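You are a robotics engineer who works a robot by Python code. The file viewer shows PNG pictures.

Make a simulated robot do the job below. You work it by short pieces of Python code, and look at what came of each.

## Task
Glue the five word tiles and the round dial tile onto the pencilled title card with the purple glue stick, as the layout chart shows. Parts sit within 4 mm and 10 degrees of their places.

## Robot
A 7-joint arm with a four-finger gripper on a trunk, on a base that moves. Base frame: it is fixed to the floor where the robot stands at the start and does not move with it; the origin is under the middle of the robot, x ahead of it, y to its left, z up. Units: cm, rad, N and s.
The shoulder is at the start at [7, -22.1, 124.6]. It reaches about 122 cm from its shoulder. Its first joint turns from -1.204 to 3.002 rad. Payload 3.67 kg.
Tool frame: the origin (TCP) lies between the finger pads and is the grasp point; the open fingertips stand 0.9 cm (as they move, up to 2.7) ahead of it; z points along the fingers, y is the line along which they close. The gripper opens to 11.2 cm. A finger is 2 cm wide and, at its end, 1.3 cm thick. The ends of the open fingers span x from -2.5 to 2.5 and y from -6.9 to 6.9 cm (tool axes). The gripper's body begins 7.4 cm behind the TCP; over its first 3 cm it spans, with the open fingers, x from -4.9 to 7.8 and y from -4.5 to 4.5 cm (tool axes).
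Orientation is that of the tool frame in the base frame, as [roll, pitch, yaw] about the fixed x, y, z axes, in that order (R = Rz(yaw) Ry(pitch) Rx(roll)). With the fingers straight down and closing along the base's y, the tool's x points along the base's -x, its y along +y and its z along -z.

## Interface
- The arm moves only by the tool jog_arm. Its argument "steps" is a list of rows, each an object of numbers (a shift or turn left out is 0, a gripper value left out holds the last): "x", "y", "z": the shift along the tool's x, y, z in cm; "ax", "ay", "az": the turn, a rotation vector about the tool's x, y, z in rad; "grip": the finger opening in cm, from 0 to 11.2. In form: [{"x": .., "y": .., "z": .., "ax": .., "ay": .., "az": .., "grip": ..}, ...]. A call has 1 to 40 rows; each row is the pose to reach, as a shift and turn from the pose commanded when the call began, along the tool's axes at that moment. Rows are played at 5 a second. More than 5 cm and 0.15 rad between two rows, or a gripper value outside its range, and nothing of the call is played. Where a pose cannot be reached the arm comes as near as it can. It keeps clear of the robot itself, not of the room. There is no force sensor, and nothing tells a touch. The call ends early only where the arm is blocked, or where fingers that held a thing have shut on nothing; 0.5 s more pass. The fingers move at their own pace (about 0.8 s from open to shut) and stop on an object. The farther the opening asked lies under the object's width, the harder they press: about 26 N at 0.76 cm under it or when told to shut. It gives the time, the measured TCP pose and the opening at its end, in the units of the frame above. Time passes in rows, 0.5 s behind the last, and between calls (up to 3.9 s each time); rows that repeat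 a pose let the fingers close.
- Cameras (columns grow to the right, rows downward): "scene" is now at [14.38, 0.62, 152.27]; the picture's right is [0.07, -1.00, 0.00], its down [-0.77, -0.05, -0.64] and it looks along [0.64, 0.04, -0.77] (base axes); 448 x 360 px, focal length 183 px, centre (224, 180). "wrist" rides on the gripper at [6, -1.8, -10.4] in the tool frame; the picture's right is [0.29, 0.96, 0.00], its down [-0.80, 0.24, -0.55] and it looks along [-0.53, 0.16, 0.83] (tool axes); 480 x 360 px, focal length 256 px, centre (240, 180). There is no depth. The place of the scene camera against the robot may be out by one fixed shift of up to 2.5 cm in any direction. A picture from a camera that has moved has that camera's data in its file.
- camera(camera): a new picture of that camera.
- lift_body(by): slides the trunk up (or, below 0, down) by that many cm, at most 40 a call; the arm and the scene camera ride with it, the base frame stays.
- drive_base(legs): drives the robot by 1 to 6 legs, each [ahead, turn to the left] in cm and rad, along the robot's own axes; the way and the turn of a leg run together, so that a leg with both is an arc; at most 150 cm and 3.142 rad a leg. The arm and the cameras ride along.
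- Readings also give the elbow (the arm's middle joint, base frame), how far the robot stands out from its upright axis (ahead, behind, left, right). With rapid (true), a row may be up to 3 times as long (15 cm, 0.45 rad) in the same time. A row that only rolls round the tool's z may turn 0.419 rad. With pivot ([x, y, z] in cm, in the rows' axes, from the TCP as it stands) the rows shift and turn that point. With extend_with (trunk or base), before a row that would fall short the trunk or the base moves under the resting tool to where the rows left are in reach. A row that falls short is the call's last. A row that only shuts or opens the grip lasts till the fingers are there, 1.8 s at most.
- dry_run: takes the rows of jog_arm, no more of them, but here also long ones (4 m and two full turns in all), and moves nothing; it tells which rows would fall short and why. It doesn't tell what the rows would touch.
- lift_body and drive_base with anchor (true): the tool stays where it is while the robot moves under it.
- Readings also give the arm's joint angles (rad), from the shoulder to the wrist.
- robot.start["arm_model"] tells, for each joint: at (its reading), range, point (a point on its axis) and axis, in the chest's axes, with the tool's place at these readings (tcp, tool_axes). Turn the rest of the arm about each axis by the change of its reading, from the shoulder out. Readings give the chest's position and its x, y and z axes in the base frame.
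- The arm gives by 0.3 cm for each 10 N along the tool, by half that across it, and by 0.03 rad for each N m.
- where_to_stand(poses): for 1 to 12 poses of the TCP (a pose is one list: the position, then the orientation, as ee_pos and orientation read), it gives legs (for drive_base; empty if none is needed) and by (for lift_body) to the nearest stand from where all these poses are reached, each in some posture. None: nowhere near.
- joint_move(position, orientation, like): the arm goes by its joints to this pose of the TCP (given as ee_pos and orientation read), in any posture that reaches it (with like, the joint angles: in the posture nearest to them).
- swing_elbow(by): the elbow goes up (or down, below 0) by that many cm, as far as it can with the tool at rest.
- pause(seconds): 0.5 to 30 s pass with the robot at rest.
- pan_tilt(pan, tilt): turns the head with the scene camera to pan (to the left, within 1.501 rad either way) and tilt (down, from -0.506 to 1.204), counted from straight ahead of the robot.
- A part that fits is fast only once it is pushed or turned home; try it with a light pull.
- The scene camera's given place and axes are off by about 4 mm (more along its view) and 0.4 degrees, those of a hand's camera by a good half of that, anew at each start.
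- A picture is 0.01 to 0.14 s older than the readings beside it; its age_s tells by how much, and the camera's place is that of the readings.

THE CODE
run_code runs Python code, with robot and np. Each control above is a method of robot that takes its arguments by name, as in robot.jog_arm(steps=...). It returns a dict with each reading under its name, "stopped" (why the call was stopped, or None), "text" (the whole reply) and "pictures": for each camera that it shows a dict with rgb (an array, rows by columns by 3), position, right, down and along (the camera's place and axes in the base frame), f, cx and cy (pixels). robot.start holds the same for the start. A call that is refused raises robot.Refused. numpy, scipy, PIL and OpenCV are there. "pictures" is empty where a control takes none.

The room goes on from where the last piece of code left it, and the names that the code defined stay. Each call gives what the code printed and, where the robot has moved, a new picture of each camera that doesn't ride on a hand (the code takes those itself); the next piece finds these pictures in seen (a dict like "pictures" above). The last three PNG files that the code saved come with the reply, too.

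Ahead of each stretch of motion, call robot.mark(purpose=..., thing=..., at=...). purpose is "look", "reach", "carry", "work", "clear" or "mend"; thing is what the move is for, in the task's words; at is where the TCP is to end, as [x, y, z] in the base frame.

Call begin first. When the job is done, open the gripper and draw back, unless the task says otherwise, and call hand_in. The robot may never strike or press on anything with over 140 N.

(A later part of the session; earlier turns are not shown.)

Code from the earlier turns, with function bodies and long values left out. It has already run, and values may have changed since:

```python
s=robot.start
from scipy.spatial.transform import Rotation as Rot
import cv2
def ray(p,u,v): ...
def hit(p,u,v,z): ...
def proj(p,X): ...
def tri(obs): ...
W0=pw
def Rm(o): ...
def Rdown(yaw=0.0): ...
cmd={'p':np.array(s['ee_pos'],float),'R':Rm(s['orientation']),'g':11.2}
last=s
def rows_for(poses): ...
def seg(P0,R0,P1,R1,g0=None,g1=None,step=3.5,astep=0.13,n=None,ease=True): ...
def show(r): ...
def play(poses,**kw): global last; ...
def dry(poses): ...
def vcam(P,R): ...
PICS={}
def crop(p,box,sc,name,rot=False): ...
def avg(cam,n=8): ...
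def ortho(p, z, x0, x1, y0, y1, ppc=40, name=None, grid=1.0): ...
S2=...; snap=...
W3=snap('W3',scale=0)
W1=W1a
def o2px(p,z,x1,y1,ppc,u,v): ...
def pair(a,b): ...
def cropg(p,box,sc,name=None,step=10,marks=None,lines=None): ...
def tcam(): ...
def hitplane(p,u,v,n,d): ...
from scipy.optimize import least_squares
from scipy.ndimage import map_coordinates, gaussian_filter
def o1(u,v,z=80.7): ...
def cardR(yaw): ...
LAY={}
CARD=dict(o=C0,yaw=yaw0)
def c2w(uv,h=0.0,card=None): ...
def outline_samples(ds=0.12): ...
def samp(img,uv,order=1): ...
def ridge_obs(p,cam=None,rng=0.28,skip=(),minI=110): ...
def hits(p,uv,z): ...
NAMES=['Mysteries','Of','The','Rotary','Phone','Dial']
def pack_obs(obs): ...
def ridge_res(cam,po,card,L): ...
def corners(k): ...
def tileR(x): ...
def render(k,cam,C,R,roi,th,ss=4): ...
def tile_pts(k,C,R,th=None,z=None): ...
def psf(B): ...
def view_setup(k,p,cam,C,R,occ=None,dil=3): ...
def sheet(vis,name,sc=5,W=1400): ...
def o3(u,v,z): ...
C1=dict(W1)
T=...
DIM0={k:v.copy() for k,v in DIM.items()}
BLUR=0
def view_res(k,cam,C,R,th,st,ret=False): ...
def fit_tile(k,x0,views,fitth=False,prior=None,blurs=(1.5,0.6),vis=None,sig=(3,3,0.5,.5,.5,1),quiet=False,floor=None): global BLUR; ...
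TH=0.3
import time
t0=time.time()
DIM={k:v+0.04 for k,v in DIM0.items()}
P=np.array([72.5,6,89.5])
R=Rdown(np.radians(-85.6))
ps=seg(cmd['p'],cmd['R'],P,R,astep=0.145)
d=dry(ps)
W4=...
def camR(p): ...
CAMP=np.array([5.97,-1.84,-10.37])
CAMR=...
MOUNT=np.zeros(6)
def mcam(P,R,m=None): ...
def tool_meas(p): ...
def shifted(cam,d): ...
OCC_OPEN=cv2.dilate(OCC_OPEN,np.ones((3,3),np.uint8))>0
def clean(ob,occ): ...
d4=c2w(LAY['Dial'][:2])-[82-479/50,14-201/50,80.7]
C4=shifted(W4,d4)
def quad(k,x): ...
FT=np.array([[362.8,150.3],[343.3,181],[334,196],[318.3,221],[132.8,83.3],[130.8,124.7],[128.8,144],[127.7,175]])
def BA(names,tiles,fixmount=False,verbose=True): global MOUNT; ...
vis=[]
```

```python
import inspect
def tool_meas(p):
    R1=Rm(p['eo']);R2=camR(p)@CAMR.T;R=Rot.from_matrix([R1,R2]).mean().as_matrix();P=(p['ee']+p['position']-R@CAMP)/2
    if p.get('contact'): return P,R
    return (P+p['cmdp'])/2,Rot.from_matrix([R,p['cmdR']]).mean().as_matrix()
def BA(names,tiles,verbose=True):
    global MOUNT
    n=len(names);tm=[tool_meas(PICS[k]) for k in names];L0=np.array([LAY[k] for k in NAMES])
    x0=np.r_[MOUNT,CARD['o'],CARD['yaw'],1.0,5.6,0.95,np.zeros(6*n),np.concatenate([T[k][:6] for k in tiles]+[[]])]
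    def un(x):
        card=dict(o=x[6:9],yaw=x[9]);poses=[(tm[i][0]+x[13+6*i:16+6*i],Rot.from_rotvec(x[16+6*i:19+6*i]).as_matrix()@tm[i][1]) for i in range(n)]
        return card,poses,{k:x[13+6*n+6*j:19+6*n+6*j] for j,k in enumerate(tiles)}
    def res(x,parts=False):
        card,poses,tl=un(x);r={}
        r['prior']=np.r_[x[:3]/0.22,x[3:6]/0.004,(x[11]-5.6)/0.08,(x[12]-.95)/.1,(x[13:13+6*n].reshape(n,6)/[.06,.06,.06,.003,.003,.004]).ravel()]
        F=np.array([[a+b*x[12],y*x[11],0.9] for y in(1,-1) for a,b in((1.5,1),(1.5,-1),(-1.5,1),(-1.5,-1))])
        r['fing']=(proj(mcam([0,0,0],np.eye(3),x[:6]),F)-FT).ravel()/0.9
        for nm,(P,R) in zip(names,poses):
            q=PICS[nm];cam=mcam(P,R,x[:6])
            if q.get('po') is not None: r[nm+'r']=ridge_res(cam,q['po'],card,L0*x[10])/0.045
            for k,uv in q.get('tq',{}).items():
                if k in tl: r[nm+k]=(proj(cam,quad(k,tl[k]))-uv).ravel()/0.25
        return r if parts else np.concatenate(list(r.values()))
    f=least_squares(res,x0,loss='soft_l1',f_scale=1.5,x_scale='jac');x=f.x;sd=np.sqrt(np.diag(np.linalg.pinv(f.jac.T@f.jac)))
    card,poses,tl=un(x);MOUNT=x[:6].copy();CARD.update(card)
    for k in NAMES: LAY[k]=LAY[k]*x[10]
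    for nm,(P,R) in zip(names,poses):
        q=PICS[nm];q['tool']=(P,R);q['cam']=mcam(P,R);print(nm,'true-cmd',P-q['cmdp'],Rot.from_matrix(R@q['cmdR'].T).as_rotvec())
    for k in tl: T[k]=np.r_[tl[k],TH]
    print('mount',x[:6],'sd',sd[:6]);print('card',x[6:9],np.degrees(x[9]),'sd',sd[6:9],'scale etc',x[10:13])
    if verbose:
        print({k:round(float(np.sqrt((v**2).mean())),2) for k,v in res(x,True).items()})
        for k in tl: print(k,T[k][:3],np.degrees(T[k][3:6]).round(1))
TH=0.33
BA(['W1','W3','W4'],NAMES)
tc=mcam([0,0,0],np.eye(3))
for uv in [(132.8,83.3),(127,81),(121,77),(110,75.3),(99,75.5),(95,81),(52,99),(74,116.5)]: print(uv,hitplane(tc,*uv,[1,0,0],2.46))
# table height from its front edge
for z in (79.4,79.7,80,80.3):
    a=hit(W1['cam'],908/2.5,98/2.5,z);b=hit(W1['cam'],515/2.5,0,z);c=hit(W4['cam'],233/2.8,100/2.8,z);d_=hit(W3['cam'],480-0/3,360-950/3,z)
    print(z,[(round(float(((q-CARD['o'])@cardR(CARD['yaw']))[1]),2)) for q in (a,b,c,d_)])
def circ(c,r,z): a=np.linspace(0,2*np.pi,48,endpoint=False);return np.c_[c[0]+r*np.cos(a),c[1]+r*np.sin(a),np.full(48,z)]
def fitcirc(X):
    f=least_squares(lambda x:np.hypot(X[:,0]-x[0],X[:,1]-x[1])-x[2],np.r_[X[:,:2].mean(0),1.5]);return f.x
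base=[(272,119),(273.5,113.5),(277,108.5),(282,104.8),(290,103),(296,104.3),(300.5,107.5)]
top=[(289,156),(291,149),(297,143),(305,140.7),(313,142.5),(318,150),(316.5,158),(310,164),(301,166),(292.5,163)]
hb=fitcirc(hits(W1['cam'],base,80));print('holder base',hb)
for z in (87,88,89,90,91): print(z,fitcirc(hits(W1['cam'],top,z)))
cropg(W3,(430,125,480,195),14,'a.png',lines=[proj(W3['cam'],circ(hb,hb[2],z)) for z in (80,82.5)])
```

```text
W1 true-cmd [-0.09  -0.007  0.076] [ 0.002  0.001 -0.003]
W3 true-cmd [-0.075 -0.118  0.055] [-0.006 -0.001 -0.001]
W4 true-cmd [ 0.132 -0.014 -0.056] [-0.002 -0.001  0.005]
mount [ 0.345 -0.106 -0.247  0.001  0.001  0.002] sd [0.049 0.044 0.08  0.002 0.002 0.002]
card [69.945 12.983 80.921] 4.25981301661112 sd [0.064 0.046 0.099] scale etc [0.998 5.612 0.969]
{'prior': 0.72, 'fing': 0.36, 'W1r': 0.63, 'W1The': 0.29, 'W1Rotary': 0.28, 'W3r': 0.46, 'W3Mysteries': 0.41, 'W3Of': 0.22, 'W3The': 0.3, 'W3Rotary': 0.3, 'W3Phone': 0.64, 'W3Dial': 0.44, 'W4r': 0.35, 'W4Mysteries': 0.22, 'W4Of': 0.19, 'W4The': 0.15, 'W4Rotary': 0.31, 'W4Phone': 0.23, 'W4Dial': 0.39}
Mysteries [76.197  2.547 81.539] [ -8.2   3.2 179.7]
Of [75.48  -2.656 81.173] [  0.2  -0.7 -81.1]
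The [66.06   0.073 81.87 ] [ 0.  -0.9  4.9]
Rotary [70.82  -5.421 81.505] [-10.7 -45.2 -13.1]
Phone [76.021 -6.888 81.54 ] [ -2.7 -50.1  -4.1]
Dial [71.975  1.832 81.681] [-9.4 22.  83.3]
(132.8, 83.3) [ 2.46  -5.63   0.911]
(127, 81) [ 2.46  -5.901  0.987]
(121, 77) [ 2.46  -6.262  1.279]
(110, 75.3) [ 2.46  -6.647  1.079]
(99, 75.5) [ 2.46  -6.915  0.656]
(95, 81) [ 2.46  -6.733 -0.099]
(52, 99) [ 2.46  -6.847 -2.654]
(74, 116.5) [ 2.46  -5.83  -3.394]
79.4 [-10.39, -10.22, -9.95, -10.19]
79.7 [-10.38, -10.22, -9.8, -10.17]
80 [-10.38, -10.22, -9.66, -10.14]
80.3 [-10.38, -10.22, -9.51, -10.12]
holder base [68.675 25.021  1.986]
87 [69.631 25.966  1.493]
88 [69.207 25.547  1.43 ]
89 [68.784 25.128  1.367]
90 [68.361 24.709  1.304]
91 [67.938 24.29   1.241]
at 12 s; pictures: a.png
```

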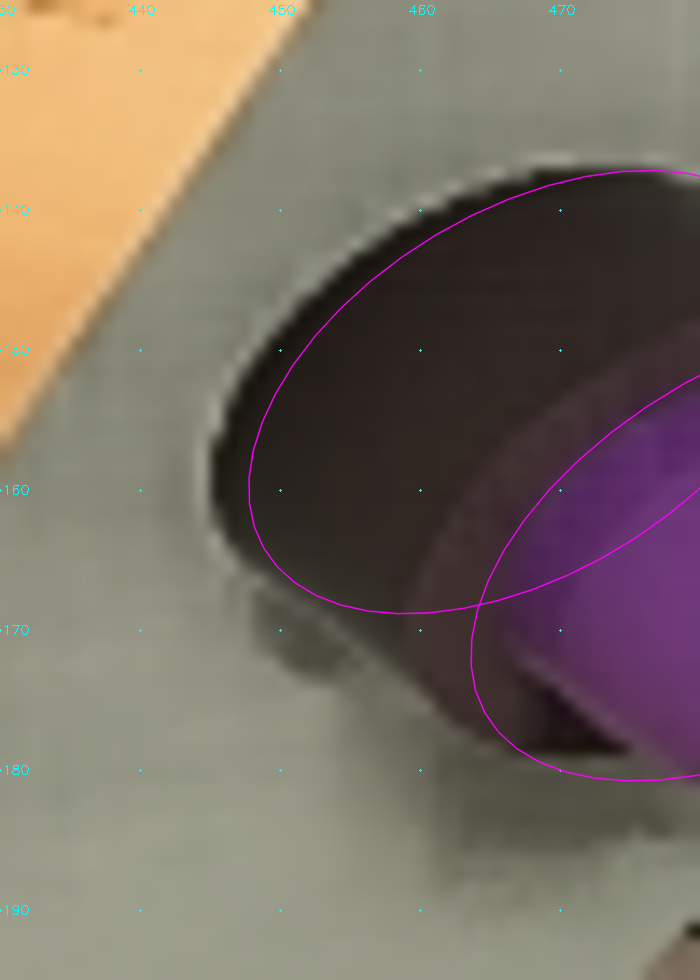

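```python
base3=[(446.5,163.7),(445,158),(447,151),(452,145),(460,139.7),(470,137),(478,137.3)]
for z in (79.2,79.4,79.6,79.8):
    X=np.r_[hits(W1['cam'],base,z),hits(W3['cam'],base3,z)];c=fitcirc(X);print(z,c,np.std(np.hypot(X[:,0]-c[0],X[:,1]-c[1])))
from scipy.interpolate import PchipInterpolator
def bez(pts,Rs,g0=None,g1=None,step=3.6,astep=0.14,rwin=(0,1),gwin=(0,1),n=None):
    # Bezier path through control points; turn from Rs[0] to Rs[1] within rwin
    from math import comb
    pts=np.array(pts,float);m=len(pts)-1;tt=np.linspace(0,1,600)
    C=sum(comb(m,i)*((1-tt)**(m-i)*tt**i)[:,None]*pts[i] for i in range(m+1))
    rv=Rot.from_matrix(Rs[0].T@Rs[1]).as_rotvec()
    def win(t,w): x=np.clip((t-w[0])/(w[1]-w[0]),0,1);return x*x*(3-2*x)
    a=win(tt,rwin)
    ds=np.hypot(np.linalg.norm(np.diff(C,axis=0),axis=1)/step,np.diff(a)*np.linalg.norm(rv)/astep);S=np.r_[0,np.cumsum(ds)]
    if n is None: n=int(np.ceil(S[-1]+0.9))
    wts=np.ones(n);wts[0]=0.6;wts[-1]=0.5 if n>1 else 1
    ts=np.interp(np.cumsum(wts)/wts.sum()*S[-1],S,tt);out=[]
    for t in ts:
        P=np.array([np.interp(t,tt,C[:,j]) for j in range(3)])
        out.append((P,Rs[0]@Rot.from_rotvec(rv*win(t,rwin)).as_matrix(),None if g1 is None else (g1 if g0 is None else g0+(g1-g0)*win(t,gwin))))
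    return out
RG=Rdown(np.radians(-78))
P=np.array([68.8,25.2,93.5])
ps=bez([cmd['p'],[72,9,95.5],[69.5,20,96],P],[cmd['R'],RG],None,5.5)
print(len(ps),[q[0].round(1).tolist() for q in ps])
d=dry(ps+[(np.array([68.8,25.2,87]),RG,5.5)])
if 'every row' in d['text']:
    robot.mark(purpose='reach',thing='purple glue stick',at=[68.8,25.2,86.8])
    play(ps)
    W5=snap('W5',scale=2.8);S5=snap('S5','scene',0)
```

```text
79.2 [68.83  25.27   1.951] 0.06765081944801823
79.4 [68.807 25.175  1.976] 0.02448353975188677
79.6 [68.787 25.082  2.004] 0.042508059958261436
79.8 [68.77  24.989  2.036] 0.09059403047273579
7 [[72.3, 7.2, 91.2], [71.7, 10.0, 93.3], [71.0, 13.3, 94.4], [70.3, 16.7, 94.9], [69.7, 20.1, 94.8], [69.0, 23.5, 94.1], [68.8, 25.2, 93.5]]
every row is in reach
t 13.7 pos [68.82, 25.12, 93.45] ori [-3.137, 0.001, 1.778] grip 5.51 stopped None
 joints [1.974, -0.136, 0.887, 1.496, -1.0, -0.939, 2.656] elbow [55.01, -12.18, 142.4] chest [0.04, -0.11, 124.6]
 meas-cmd [ 0.02 -0.08 -0.05] [-0.002  0.004 -0.002]
at 14 s; pictures: scene, W5.png
```

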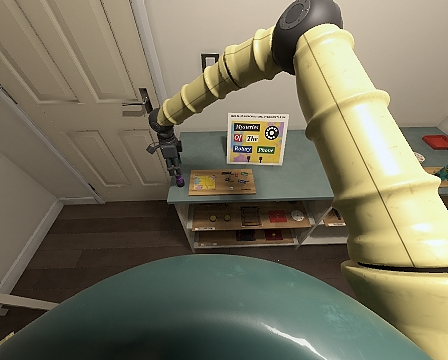

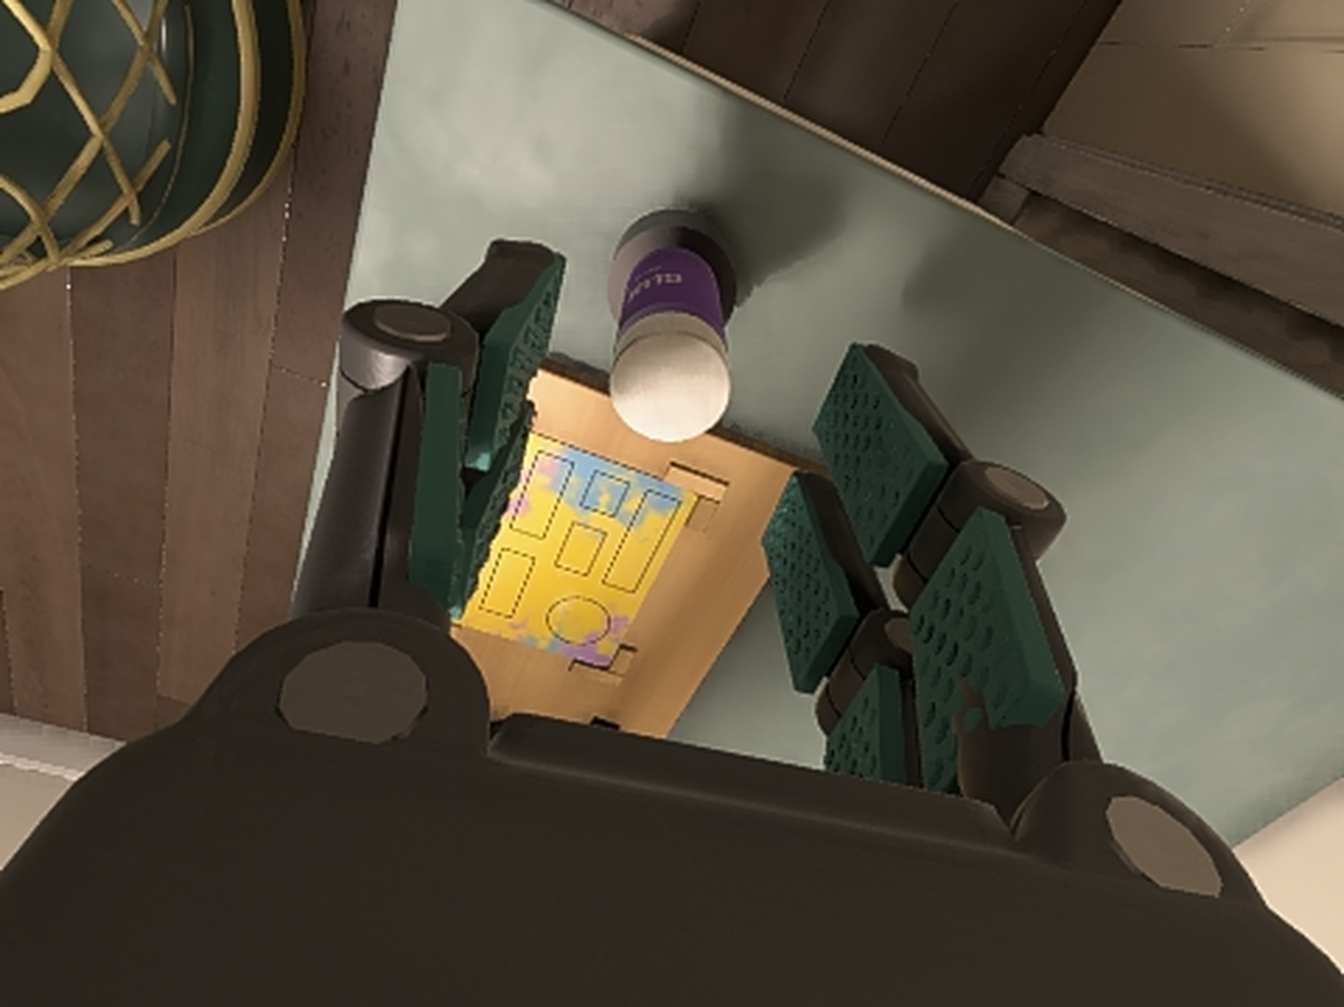

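```python
def polymask(*polys):
    m=np.zeros((360,480),np.uint8)
    for q in polys: cv2.fillPoly(m,[np.array(q,np.int32)],1)
    return m>0
c5=mcam(*tool_meas(W5))
W5['po']=pack_obs(clean(ridge_obs(W5,c5,minI=80),polymask([(192,150),(178,190),(163,225),(100,225),(100,150)])))
BA(['W1','W3','W4','W5'],NAMES)
cropg(W5,(205,65,275,165),10,'a.png',lines=[proj(W5['cam'],circ([68.8,25.17],r_,z)) for r_,z in ((2,79.4),(1.36,89))])
cropg(W5,(150,75,215,180),10,'b.png');cropg(W5,(262,112,345,210),10,'c.png')
```

```text
W1 true-cmd [-0.068 -0.035  0.054] [ 0.002  0.001 -0.002]
W3 true-cmd [-0.061 -0.115  0.069] [-0.006 -0.002 -0.001]
W4 true-cmd [ 0.125 -0.055 -0.047] [-0.004 -0.001  0.006]
W5 true-cmd [-0.01   0.068 -0.02 ] [ 0.004  0.002 -0.004]
mount [ 0.342 -0.101 -0.275  0.001  0.003  0.002] sd [0.05  0.042 0.079 0.002 0.002 0.002]
card [69.926 12.942 80.989] 4.280611761103038 sd [0.051 0.044 0.096] scale etc [0.997 5.621 0.971]
{'prior': 0.81, 'fing': 0.34, 'W1r': 0.63, 'W1The': 0.28, 'W1Rotary': 0.27, 'W3r': 0.46, 'W3Mysteries': 0.43, 'W3Of': 0.22, 'W3The': 0.36, 'W3Rotary': 0.31, 'W3Phone': 0.68, 'W3Dial': 0.48, 'W4r': 0.35, 'W4Mysteries': 0.24, 'W4Of': 0.19, 'W4The': 0.21, 'W4Rotary': 0.34, 'W4Phone': 0.25, 'W4Dial': 0.45, 'W5r': 0.64}
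Mysteries [76.173  2.527 81.597] [ -8.2   3.3 179.7]
Of [75.459 -2.668 81.234] [  0.2  -0.5 -81.1]
The [66.053  0.056 81.937] [ 0.1 -0.9  4.9]
Rotary [70.807 -5.431 81.569] [-10.6 -45.2 -13.1]
Phone [76.001 -6.895 81.6  ] [ -2.6 -50.1  -4.1]
Dial [71.957  1.813 81.744] [-9.4 22.1 83.3]
at 14 s; pictures: a.png, b.png, c.png
```

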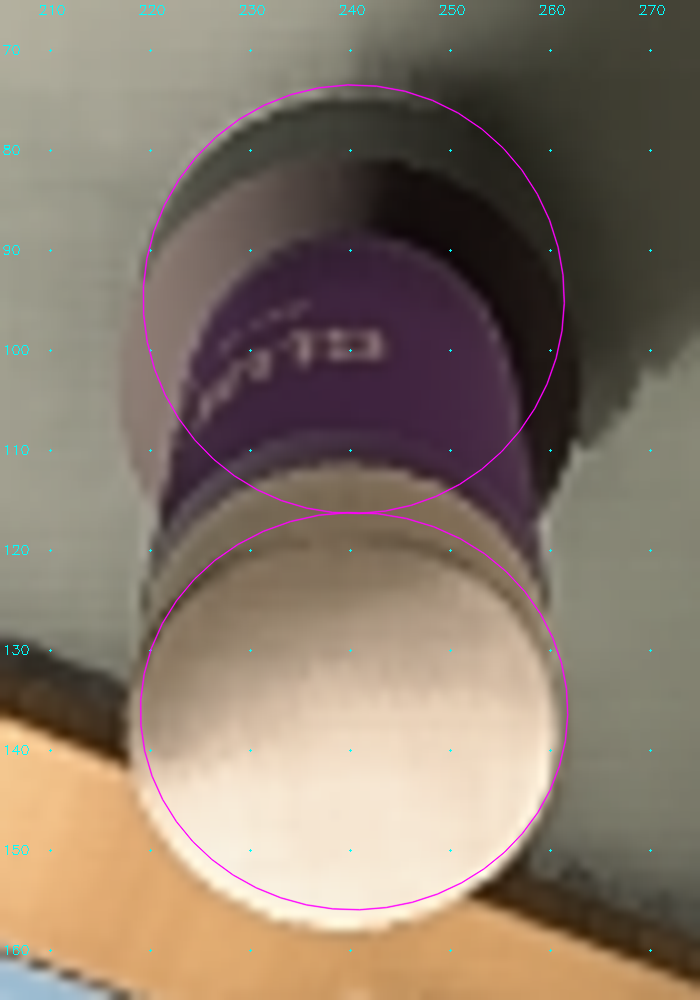

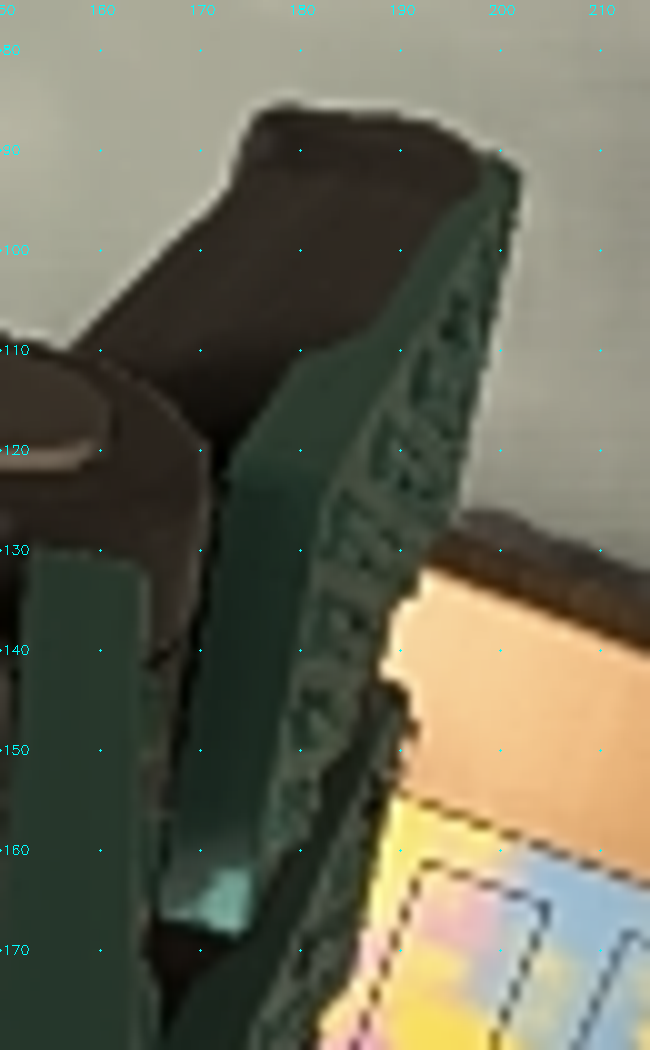

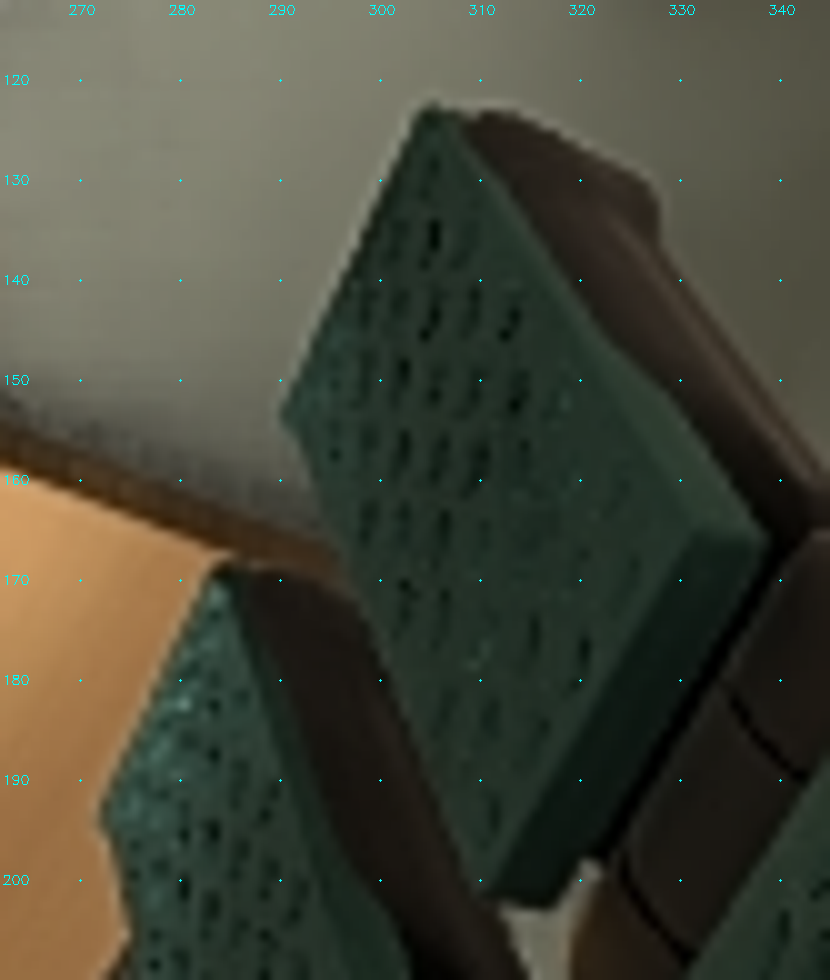

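```python
base5=[(221,88),(225,81.3),(232,76.3),(240,74.7),(248,76.2)]
top5=[(217.8,138),(220,146.5),(228,155),(239,158),(250,155.3),(258,148),(261,139),(257,127),(250,121.5),(240,119),(230,121)]
rim5=[(217.3,103),(219.5,93),(226,85),(234,81.5),(242,81),(251,83.5),(258,90),(263,102),(261,112),(220,114)]
rim1=[(274.5,129),(276,120),(281,113.5),(288,109.7),(297,109.5),(304,114),(308,122),(307.7,128),(277,135.5),(282,139.5)]
def fitc3(obs,z0):
    def r(x): return np.concatenate([np.hypot(*(hits(c,uv,x[2])[:,:2]-x[:2]).T)-x[3] for c,uv in obs])
    f=least_squares(r,[68.8,25.1,z0,1.5]);return f.x,f.fun.std()
print(fitc3([(W1['cam'],base),(W3['cam'],base3),(W5['cam'],base5)],79.5))
print(fitc3([(W1['cam'],rim1),(W5['cam'],rim5)],81.5))
print(fitc3([(W1['cam'],top),(W5['cam'],top5)],89))
tc=mcam([0,0,0],np.eye(3))
for uv,x in [((304.3,122.5),2.47),((290,153.3),.53),((283.5,168.5),-.53),((272,193.5),-2.47),((202.2,91.8),2.47),((193,87),2.47),((188,86.3),2.47),((177,85.7),2.47),((173,93),2.47),((313,123.5),2.47),((326.5,130.5),2.47)]: print(uv,hitplane(tc,*uv,[1,0,0],x))
cropg(S5,(160,150,200,195),22,'a.png',step=5)
cropg(S2,(165,165,195,192),30,'b.png',step=5)
```

```text
(array([68.794, 25.091, 79.505,  1.978]), np.float64(0.021605801337000248))
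(array([68.798, 25.09 , 81.881,  1.985]), np.float64(0.021265159158371617))
(array([68.779, 25.039, 89.086,  1.358]), np.float64(0.02299717188352557))
(304.3, 122.5) [2.47  2.829 2.63 ]
(290, 153.3) [0.53  2.804 2.598]
(283.5, 168.5) [-0.53   2.827  2.591]
(272, 193.5) [-2.47   2.818  2.575]
(202.2, 91.8) [ 2.47  -2.802  2.655]
(193, 87) [ 2.47  -3.329  3.005]
(188, 86.3) [ 2.47  -3.565  2.866]
(177, 85.7) [ 2.47  -4.035  2.42 ]
(173, 93) [ 2.47  -3.957  1.166]
(313, 123.5) [2.47  3.42  2.924]
(326.5, 130.5) [2.47  4.08  2.387]
at 14 s; pictures: a.png, b.png
```

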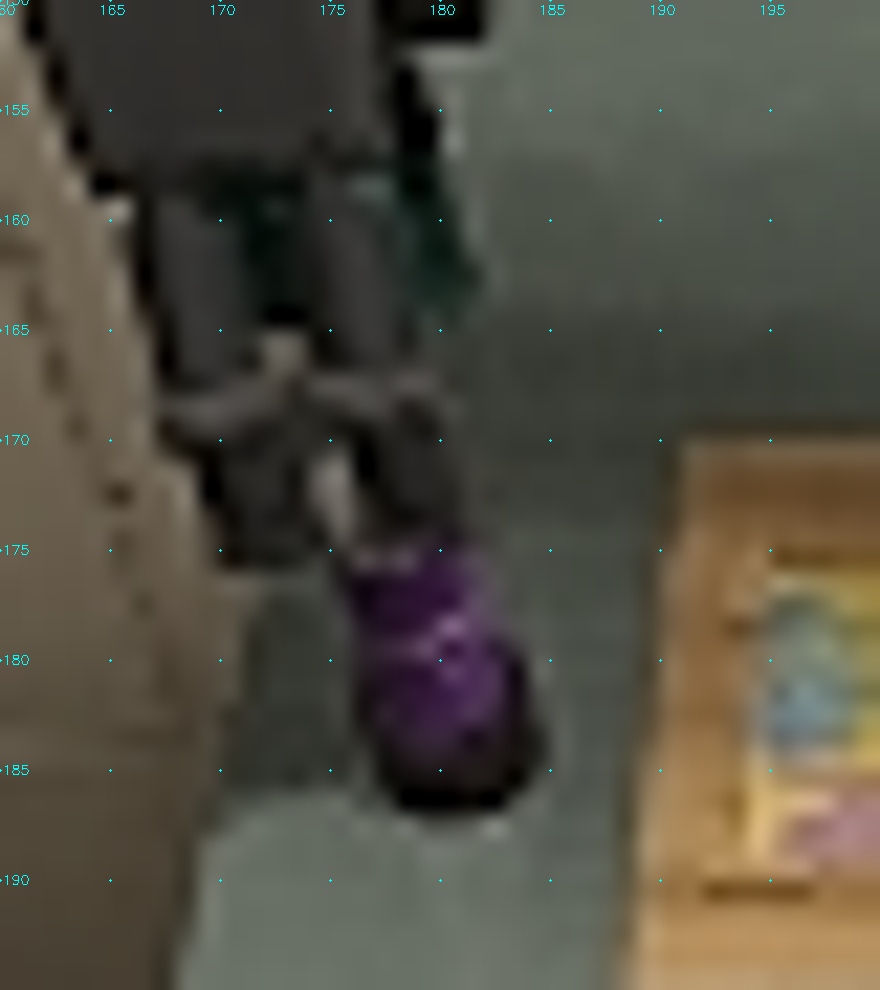

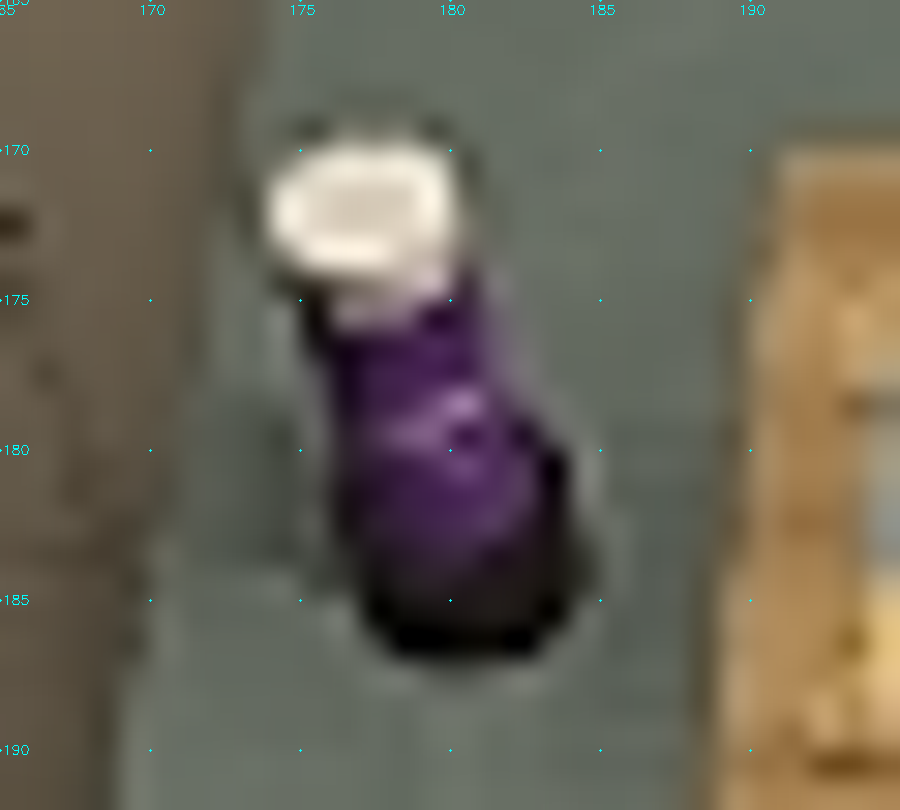

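```python
GP=np.array([68.78,25.03,86.3])
ps=seg(cmd['p'],cmd['R'],GP,RG,5.5,4.2,step=3.0)+[(GP,RG,4.2),(GP,RG,1.8)]
play(ps)
W6=snap('W6',scale=0);S6=snap('S6','scene',0)
if 2.2<last['grip_width']<2.95:
    robot.mark(purpose='carry',thing='purple glue stick',at=(GP+[0,0,4.2]).tolist())
    play(seg(cmd['p'],cmd['R'],GP+[0,0,4.2],RG,n=4))
    W7=snap('W7',scale=0);S7=snap('S7','scene',0)
    cropg(W7,(130,30,370,270),5,'b.png',step=20);cropg(S7,(160,150,200,195),22,'c.png',step=5)
cropg(W6,(130,30,370,270),5,'a.png',step=20)
```

```text
t 15.8 pos [68.71, 24.88, 86.37] ori [3.138, 0.003, 1.778] grip 2.55 stopped None
 joints [1.892, -0.169, 0.824, 1.466, -1.049, -0.867, 2.676] elbow [55.75, -10.76, 138.16] chest [0.03, 0.0, 124.44]
 meas-cmd [-0.07 -0.15  0.07] [-0.002 -0.004 -0.002]
t 16.9 pos [68.64, 25.12, 90.35] ori [3.138, 0.003, 1.78] grip 2.55 stopped None
 joints [1.943, -0.15, 0.857, 1.489, -1.021, -0.902, 2.667] elbow [55.36, -11.91, 140.99] chest [-0.01, -0.03, 124.57]
 meas-cmd [-0.14  0.09 -0.15] [-0.002 -0.004 -0.   ]
at 17 s; pictures: scene, b.png, c.png, a.png
```

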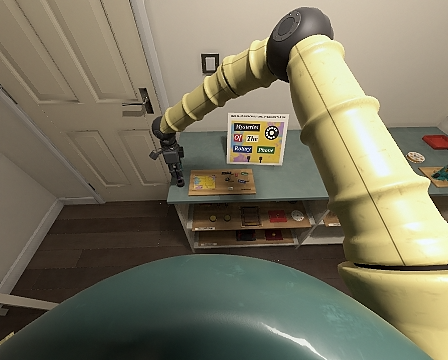

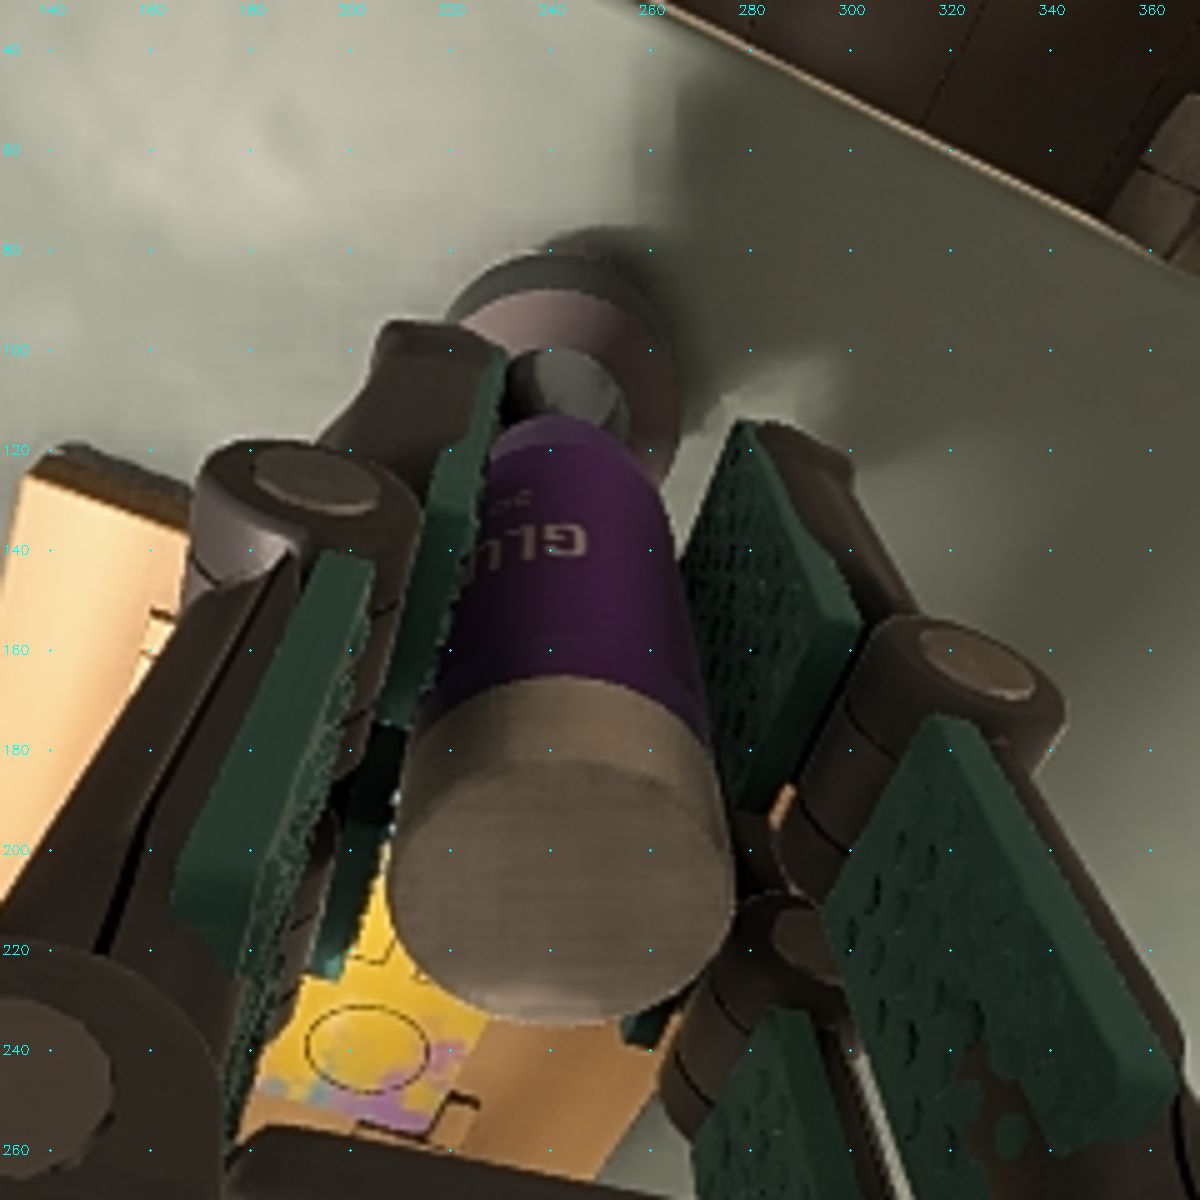

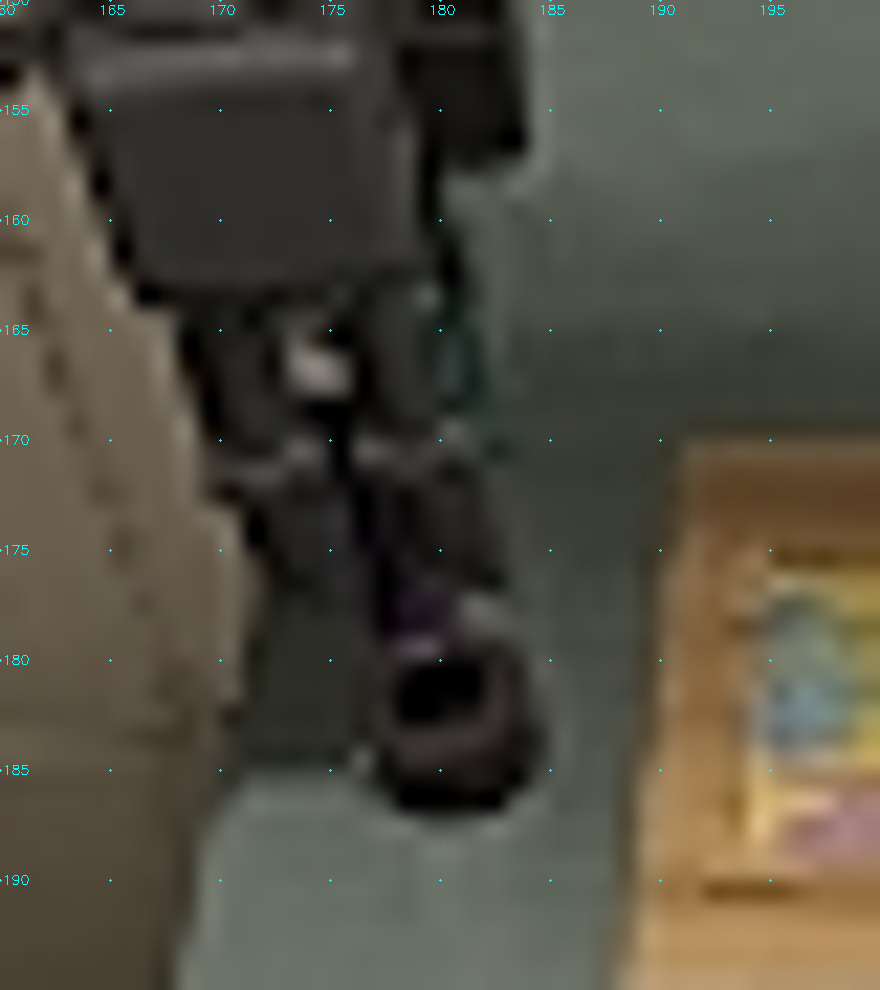

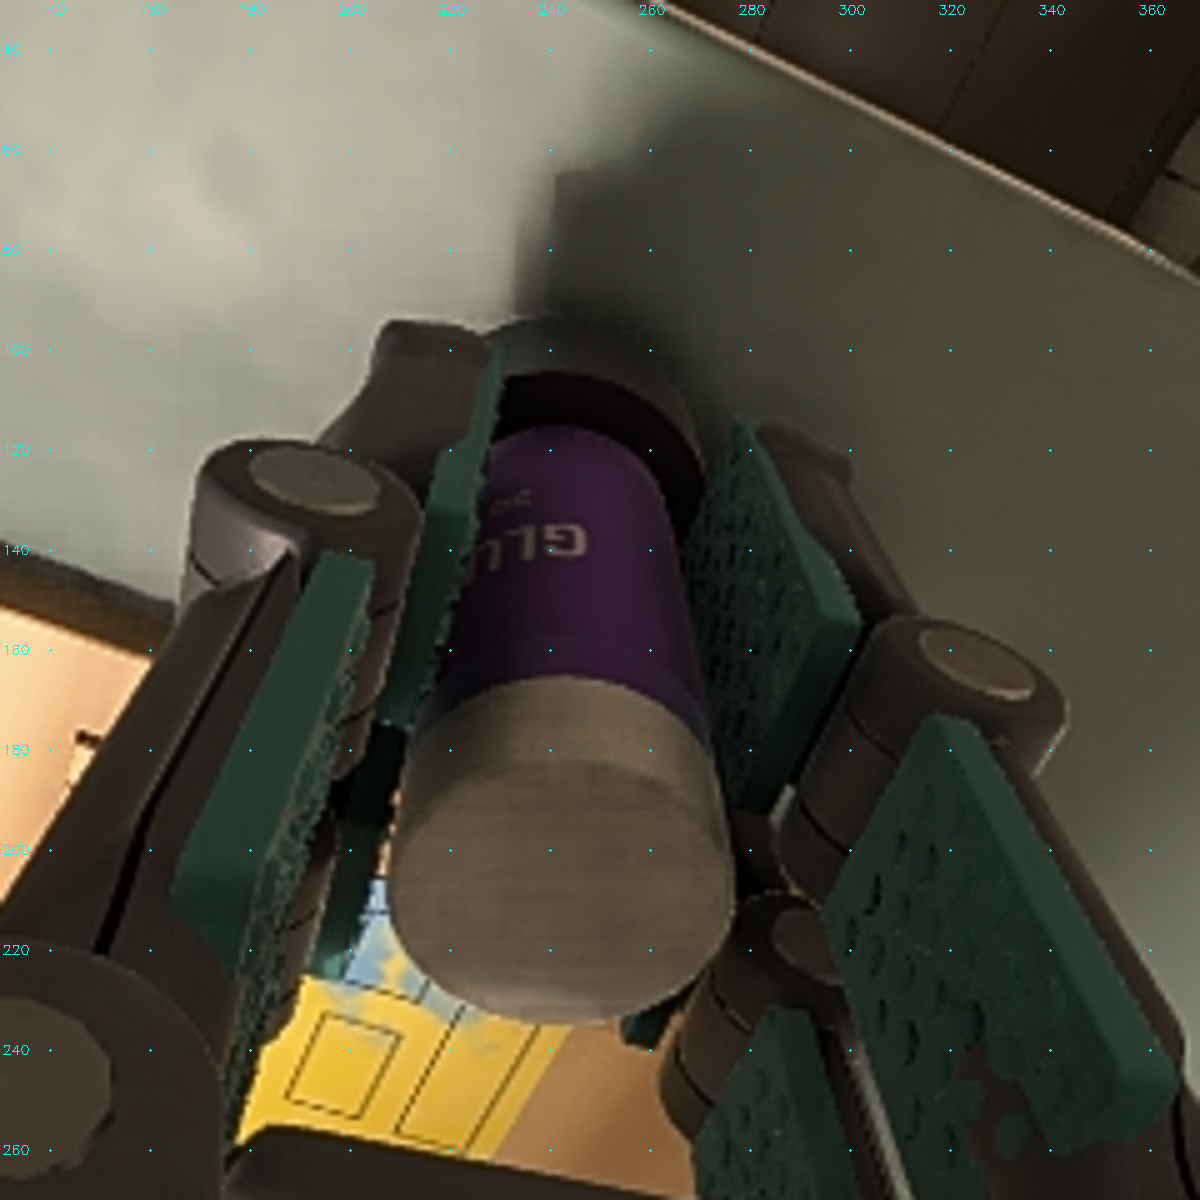

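```python
def gam(p,g=0.55): q=dict(p);q['rgb']=(255*(np.clip(p['rgbf'],0,255)/255)**g).astype(np.uint8);return q
tc=mcam([0,0,0],np.eye(3))
cropg(gam(W7),(210,70,280,135),15,'a.png',lines=[proj(tc,circ([0,0],1.4,z)) for z in (4.4,5.0)])
A0=c2w([LAY['Mysteries'][0]-1.85,LAY['Mysteries'][1]]);P=np.r_[A0[:2],88.0]
robot.mark(purpose='carry',thing='purple glue stick',at=P.tolist())
play(bez([cmd['p'],[P[0],P[1]+1,90.8],P],[RG,RG],step=2.8))
W8=snap('W8',scale=2.8);S8=snap('S8','scene',0,n=16)
cropg(gam(S8,.7),(180,155,215,190),28,'c.png',step=5)
```

```text
t 18.3 pos [72.42, 17.24, 88.05] ori [3.138, 0.001, 1.78] grip 2.55 stopped None
 joints [1.915, -0.04, 0.803, 1.515, -1.063, -0.871, 2.588] elbow [56.79, -17.49, 139.32] chest [0.0, 0.0, 124.56]
 meas-cmd [-0.08   0.037  0.05 ] [-0.    -0.004 -0.   ]
at 18 s; pictures: scene, a.png, W8.png, c.png
```

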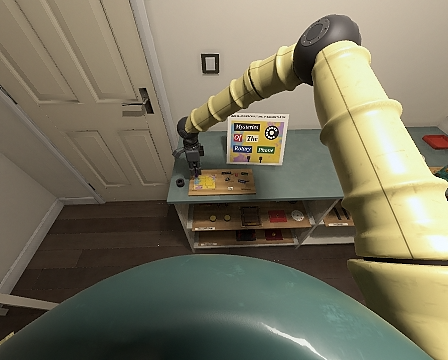

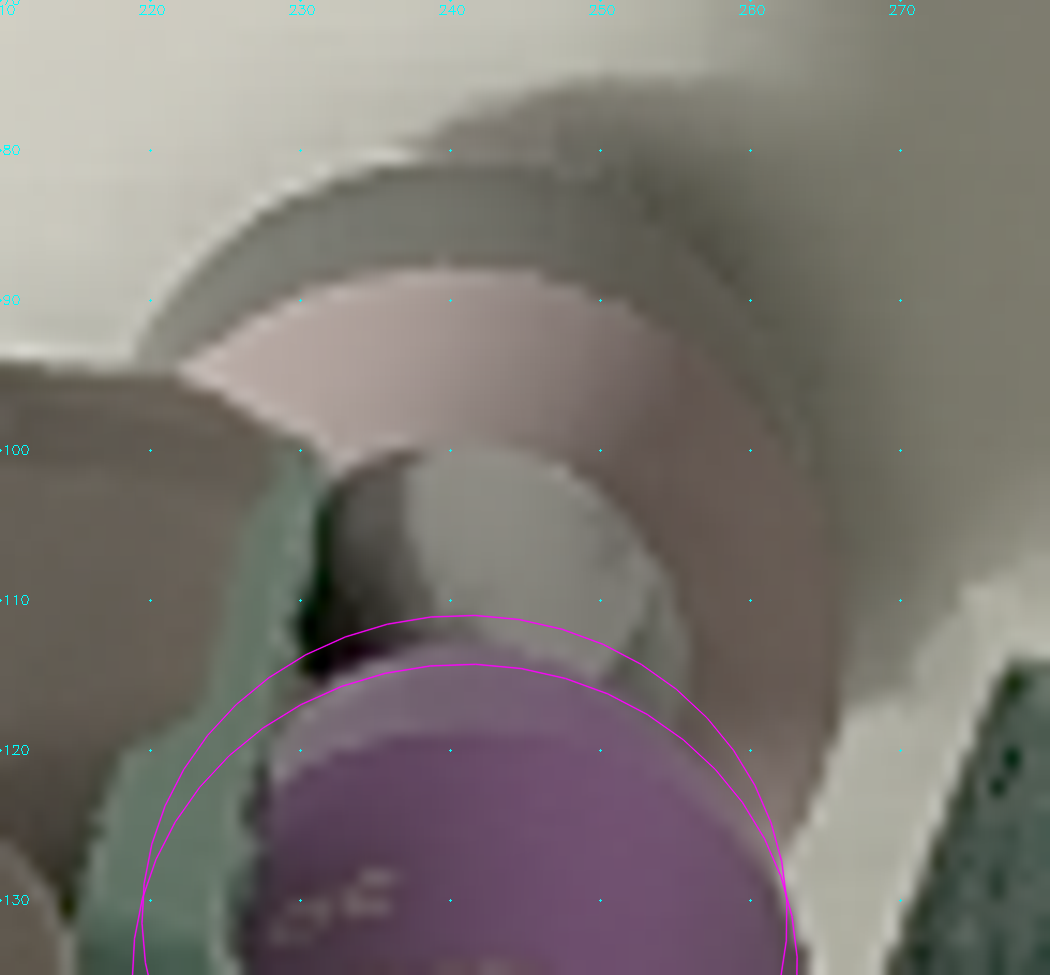

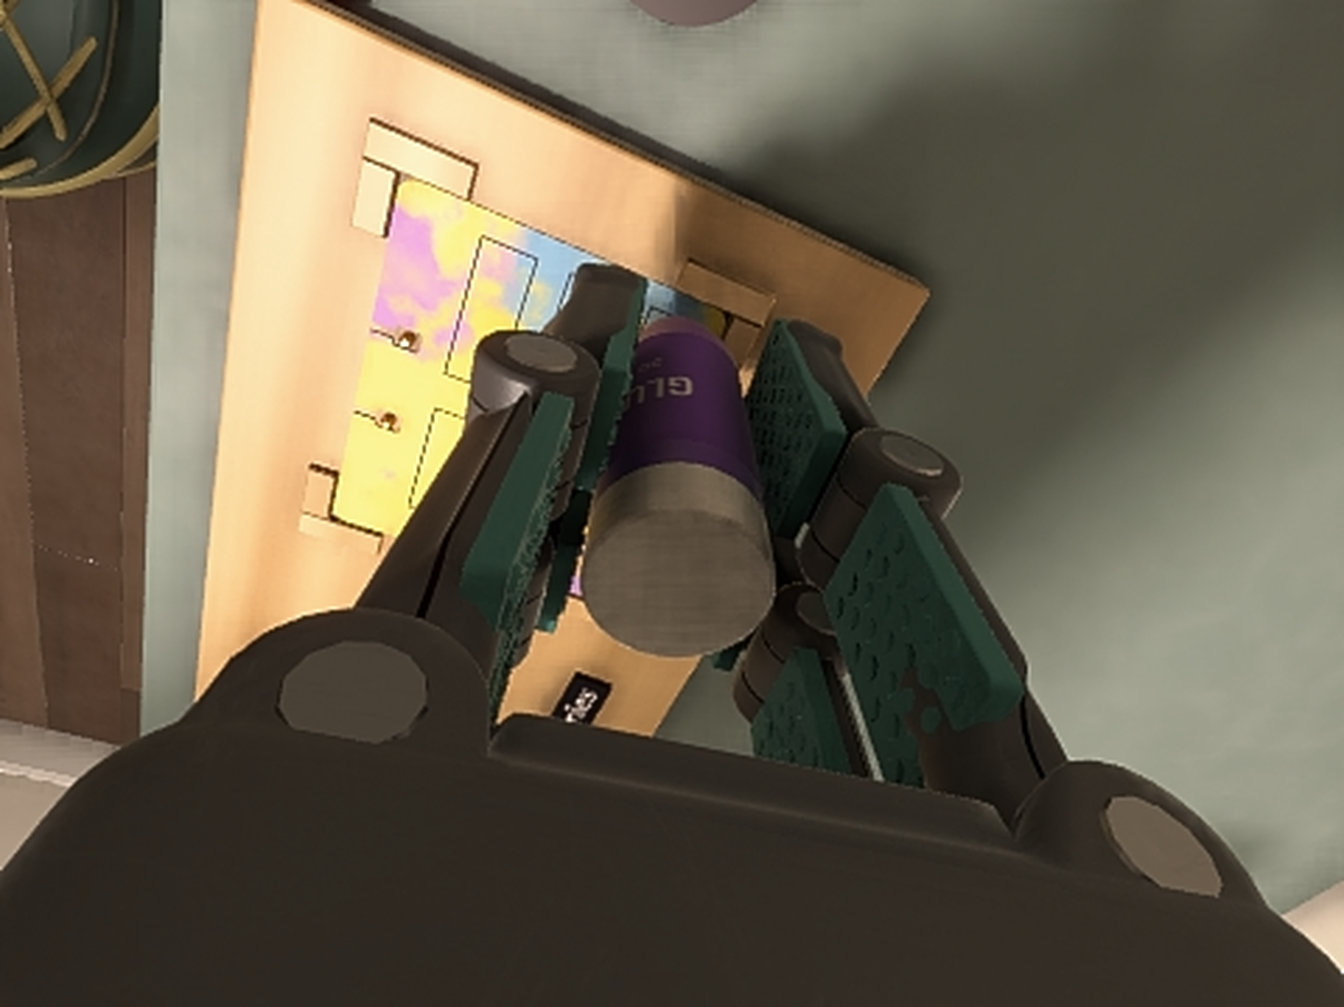

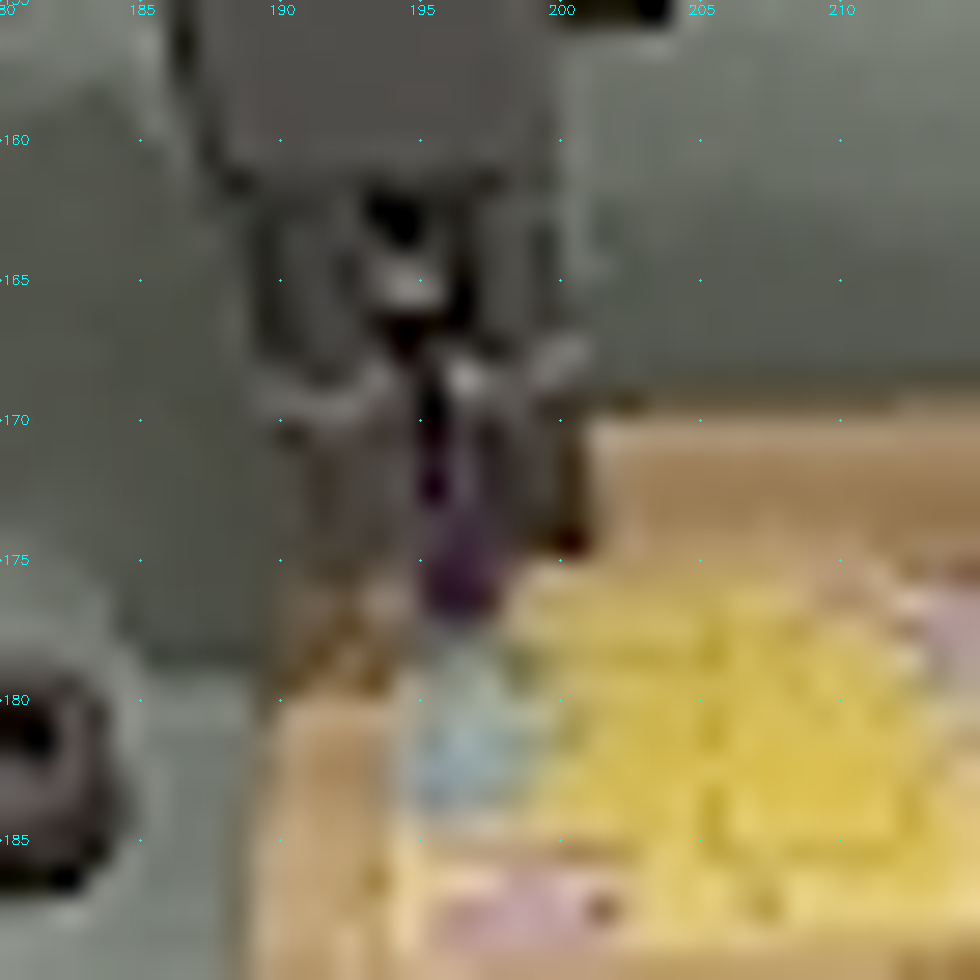

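```python
W8=snap('W8',scale=0,n=40)
cropg(gam(W8,.6),(218,100,278,150),20,'a.png',step=5)
cropg(gam(W8,.6),(195,105,290,245),8,'b.png',step=10)
OCC_G=polymask([(0,300),(70,245),(125,213),(168,150),(168,122),(192,115),(205,92),(225,92),(233,100),(232,112),(255,110),(268,125),(276,112),(302,120),(315,150),(345,165),(370,245),(380,270),(480,330),(480,360),(0,360)])
def localize(q,occ,skip=(),minI=70,guess=None,verbose=True):
    P0,R0=tool_meas(q);L=np.array([LAY[k] for k in NAMES]);x=np.zeros(6) if guess is None else np.r_[guess,0,0,0]
    for rng in (0.33,0.25):
        q['po']=pack_obs(clean(ridge_obs(q,mcam(P0+x[:3],Rot.from_rotvec(x[3:]).as_matrix()@R0),rng=rng,skip=skip,minI=minI),occ))
        f=least_squares(lambda x:np.r_[ridge_res(mcam(P0+x[:3],Rot.from_rotvec(x[3:]).as_matrix()@R0),q['po'],CARD,L)/0.03,x/[.15,.15,.2,.004,.004,.005]],x,loss='soft_l1',x_scale='jac');x=f.x
    q['tool']=(P0+x[:3],Rot.from_rotvec(x[3:]).as_matrix()@R0);q['cam']=mcam(*q['tool'])
    if verbose: print('n',len(q['po'][0]),'true-cmd',q['tool'][0]-q['cmdp'],Rot.from_matrix(q['tool'][1]@q['cmdR'].T).as_rotvec(),'sd',np.sqrt(np.diag(np.linalg.inv(f.jac.T@f.jac)))[:3],'med',np.median(abs(f.fun)).round(2))
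localize(W8,OCC_G)
# scene camera offset from known points
k3=[[68.78,25.04,89.09],hit(W1['cam'],125+864/6,30+97/6,80.93),hit(W1['cam'],125+690/6,30+862/6,80.93),T['The'][:3],T['Of'][:3]]
k2=[(177.2,171.8),(188.2,195.0),(191,170),(168+812/13,160+365/13),(168+888/13,160+192/13)]
print(np.array(k2)-proj(S2,k3))
for r_,z in ((1.4,4),(1,5.5),(1,6),(1,6.5),(.8,6.5)):
    c=circ(W8['tool'][0],r_,W8['tool'][0][2]-z);print(r_,z,proj(S2,c)[:,1].max(),proj(tc,circ([0,0],r_,z))[:,1].min())
```

```text
n 79 true-cmd [ 0.107  0.093 -0.035] [ 0.002 -0.002 -0.004] sd [0.029 0.035 0.07 ] med 0.41
[[-1.413 -3.17 ]
 [-1.378 -3.377]
 [-1.231 -3.211]
 [-1.73  -3.743]
 [-1.854 -3.263]]
1.4 4 178.98430807726496 116.54788463248414
1 5.5 180.32445845470787 114.54685630838827
1 6 180.9677259308673 111.99278365457714
1 6.5 181.6056080793959 109.56120364263148
0.8 6.5 181.2975632356596 112.44589680028714
at 18 s; pictures: a.png, b.png
```

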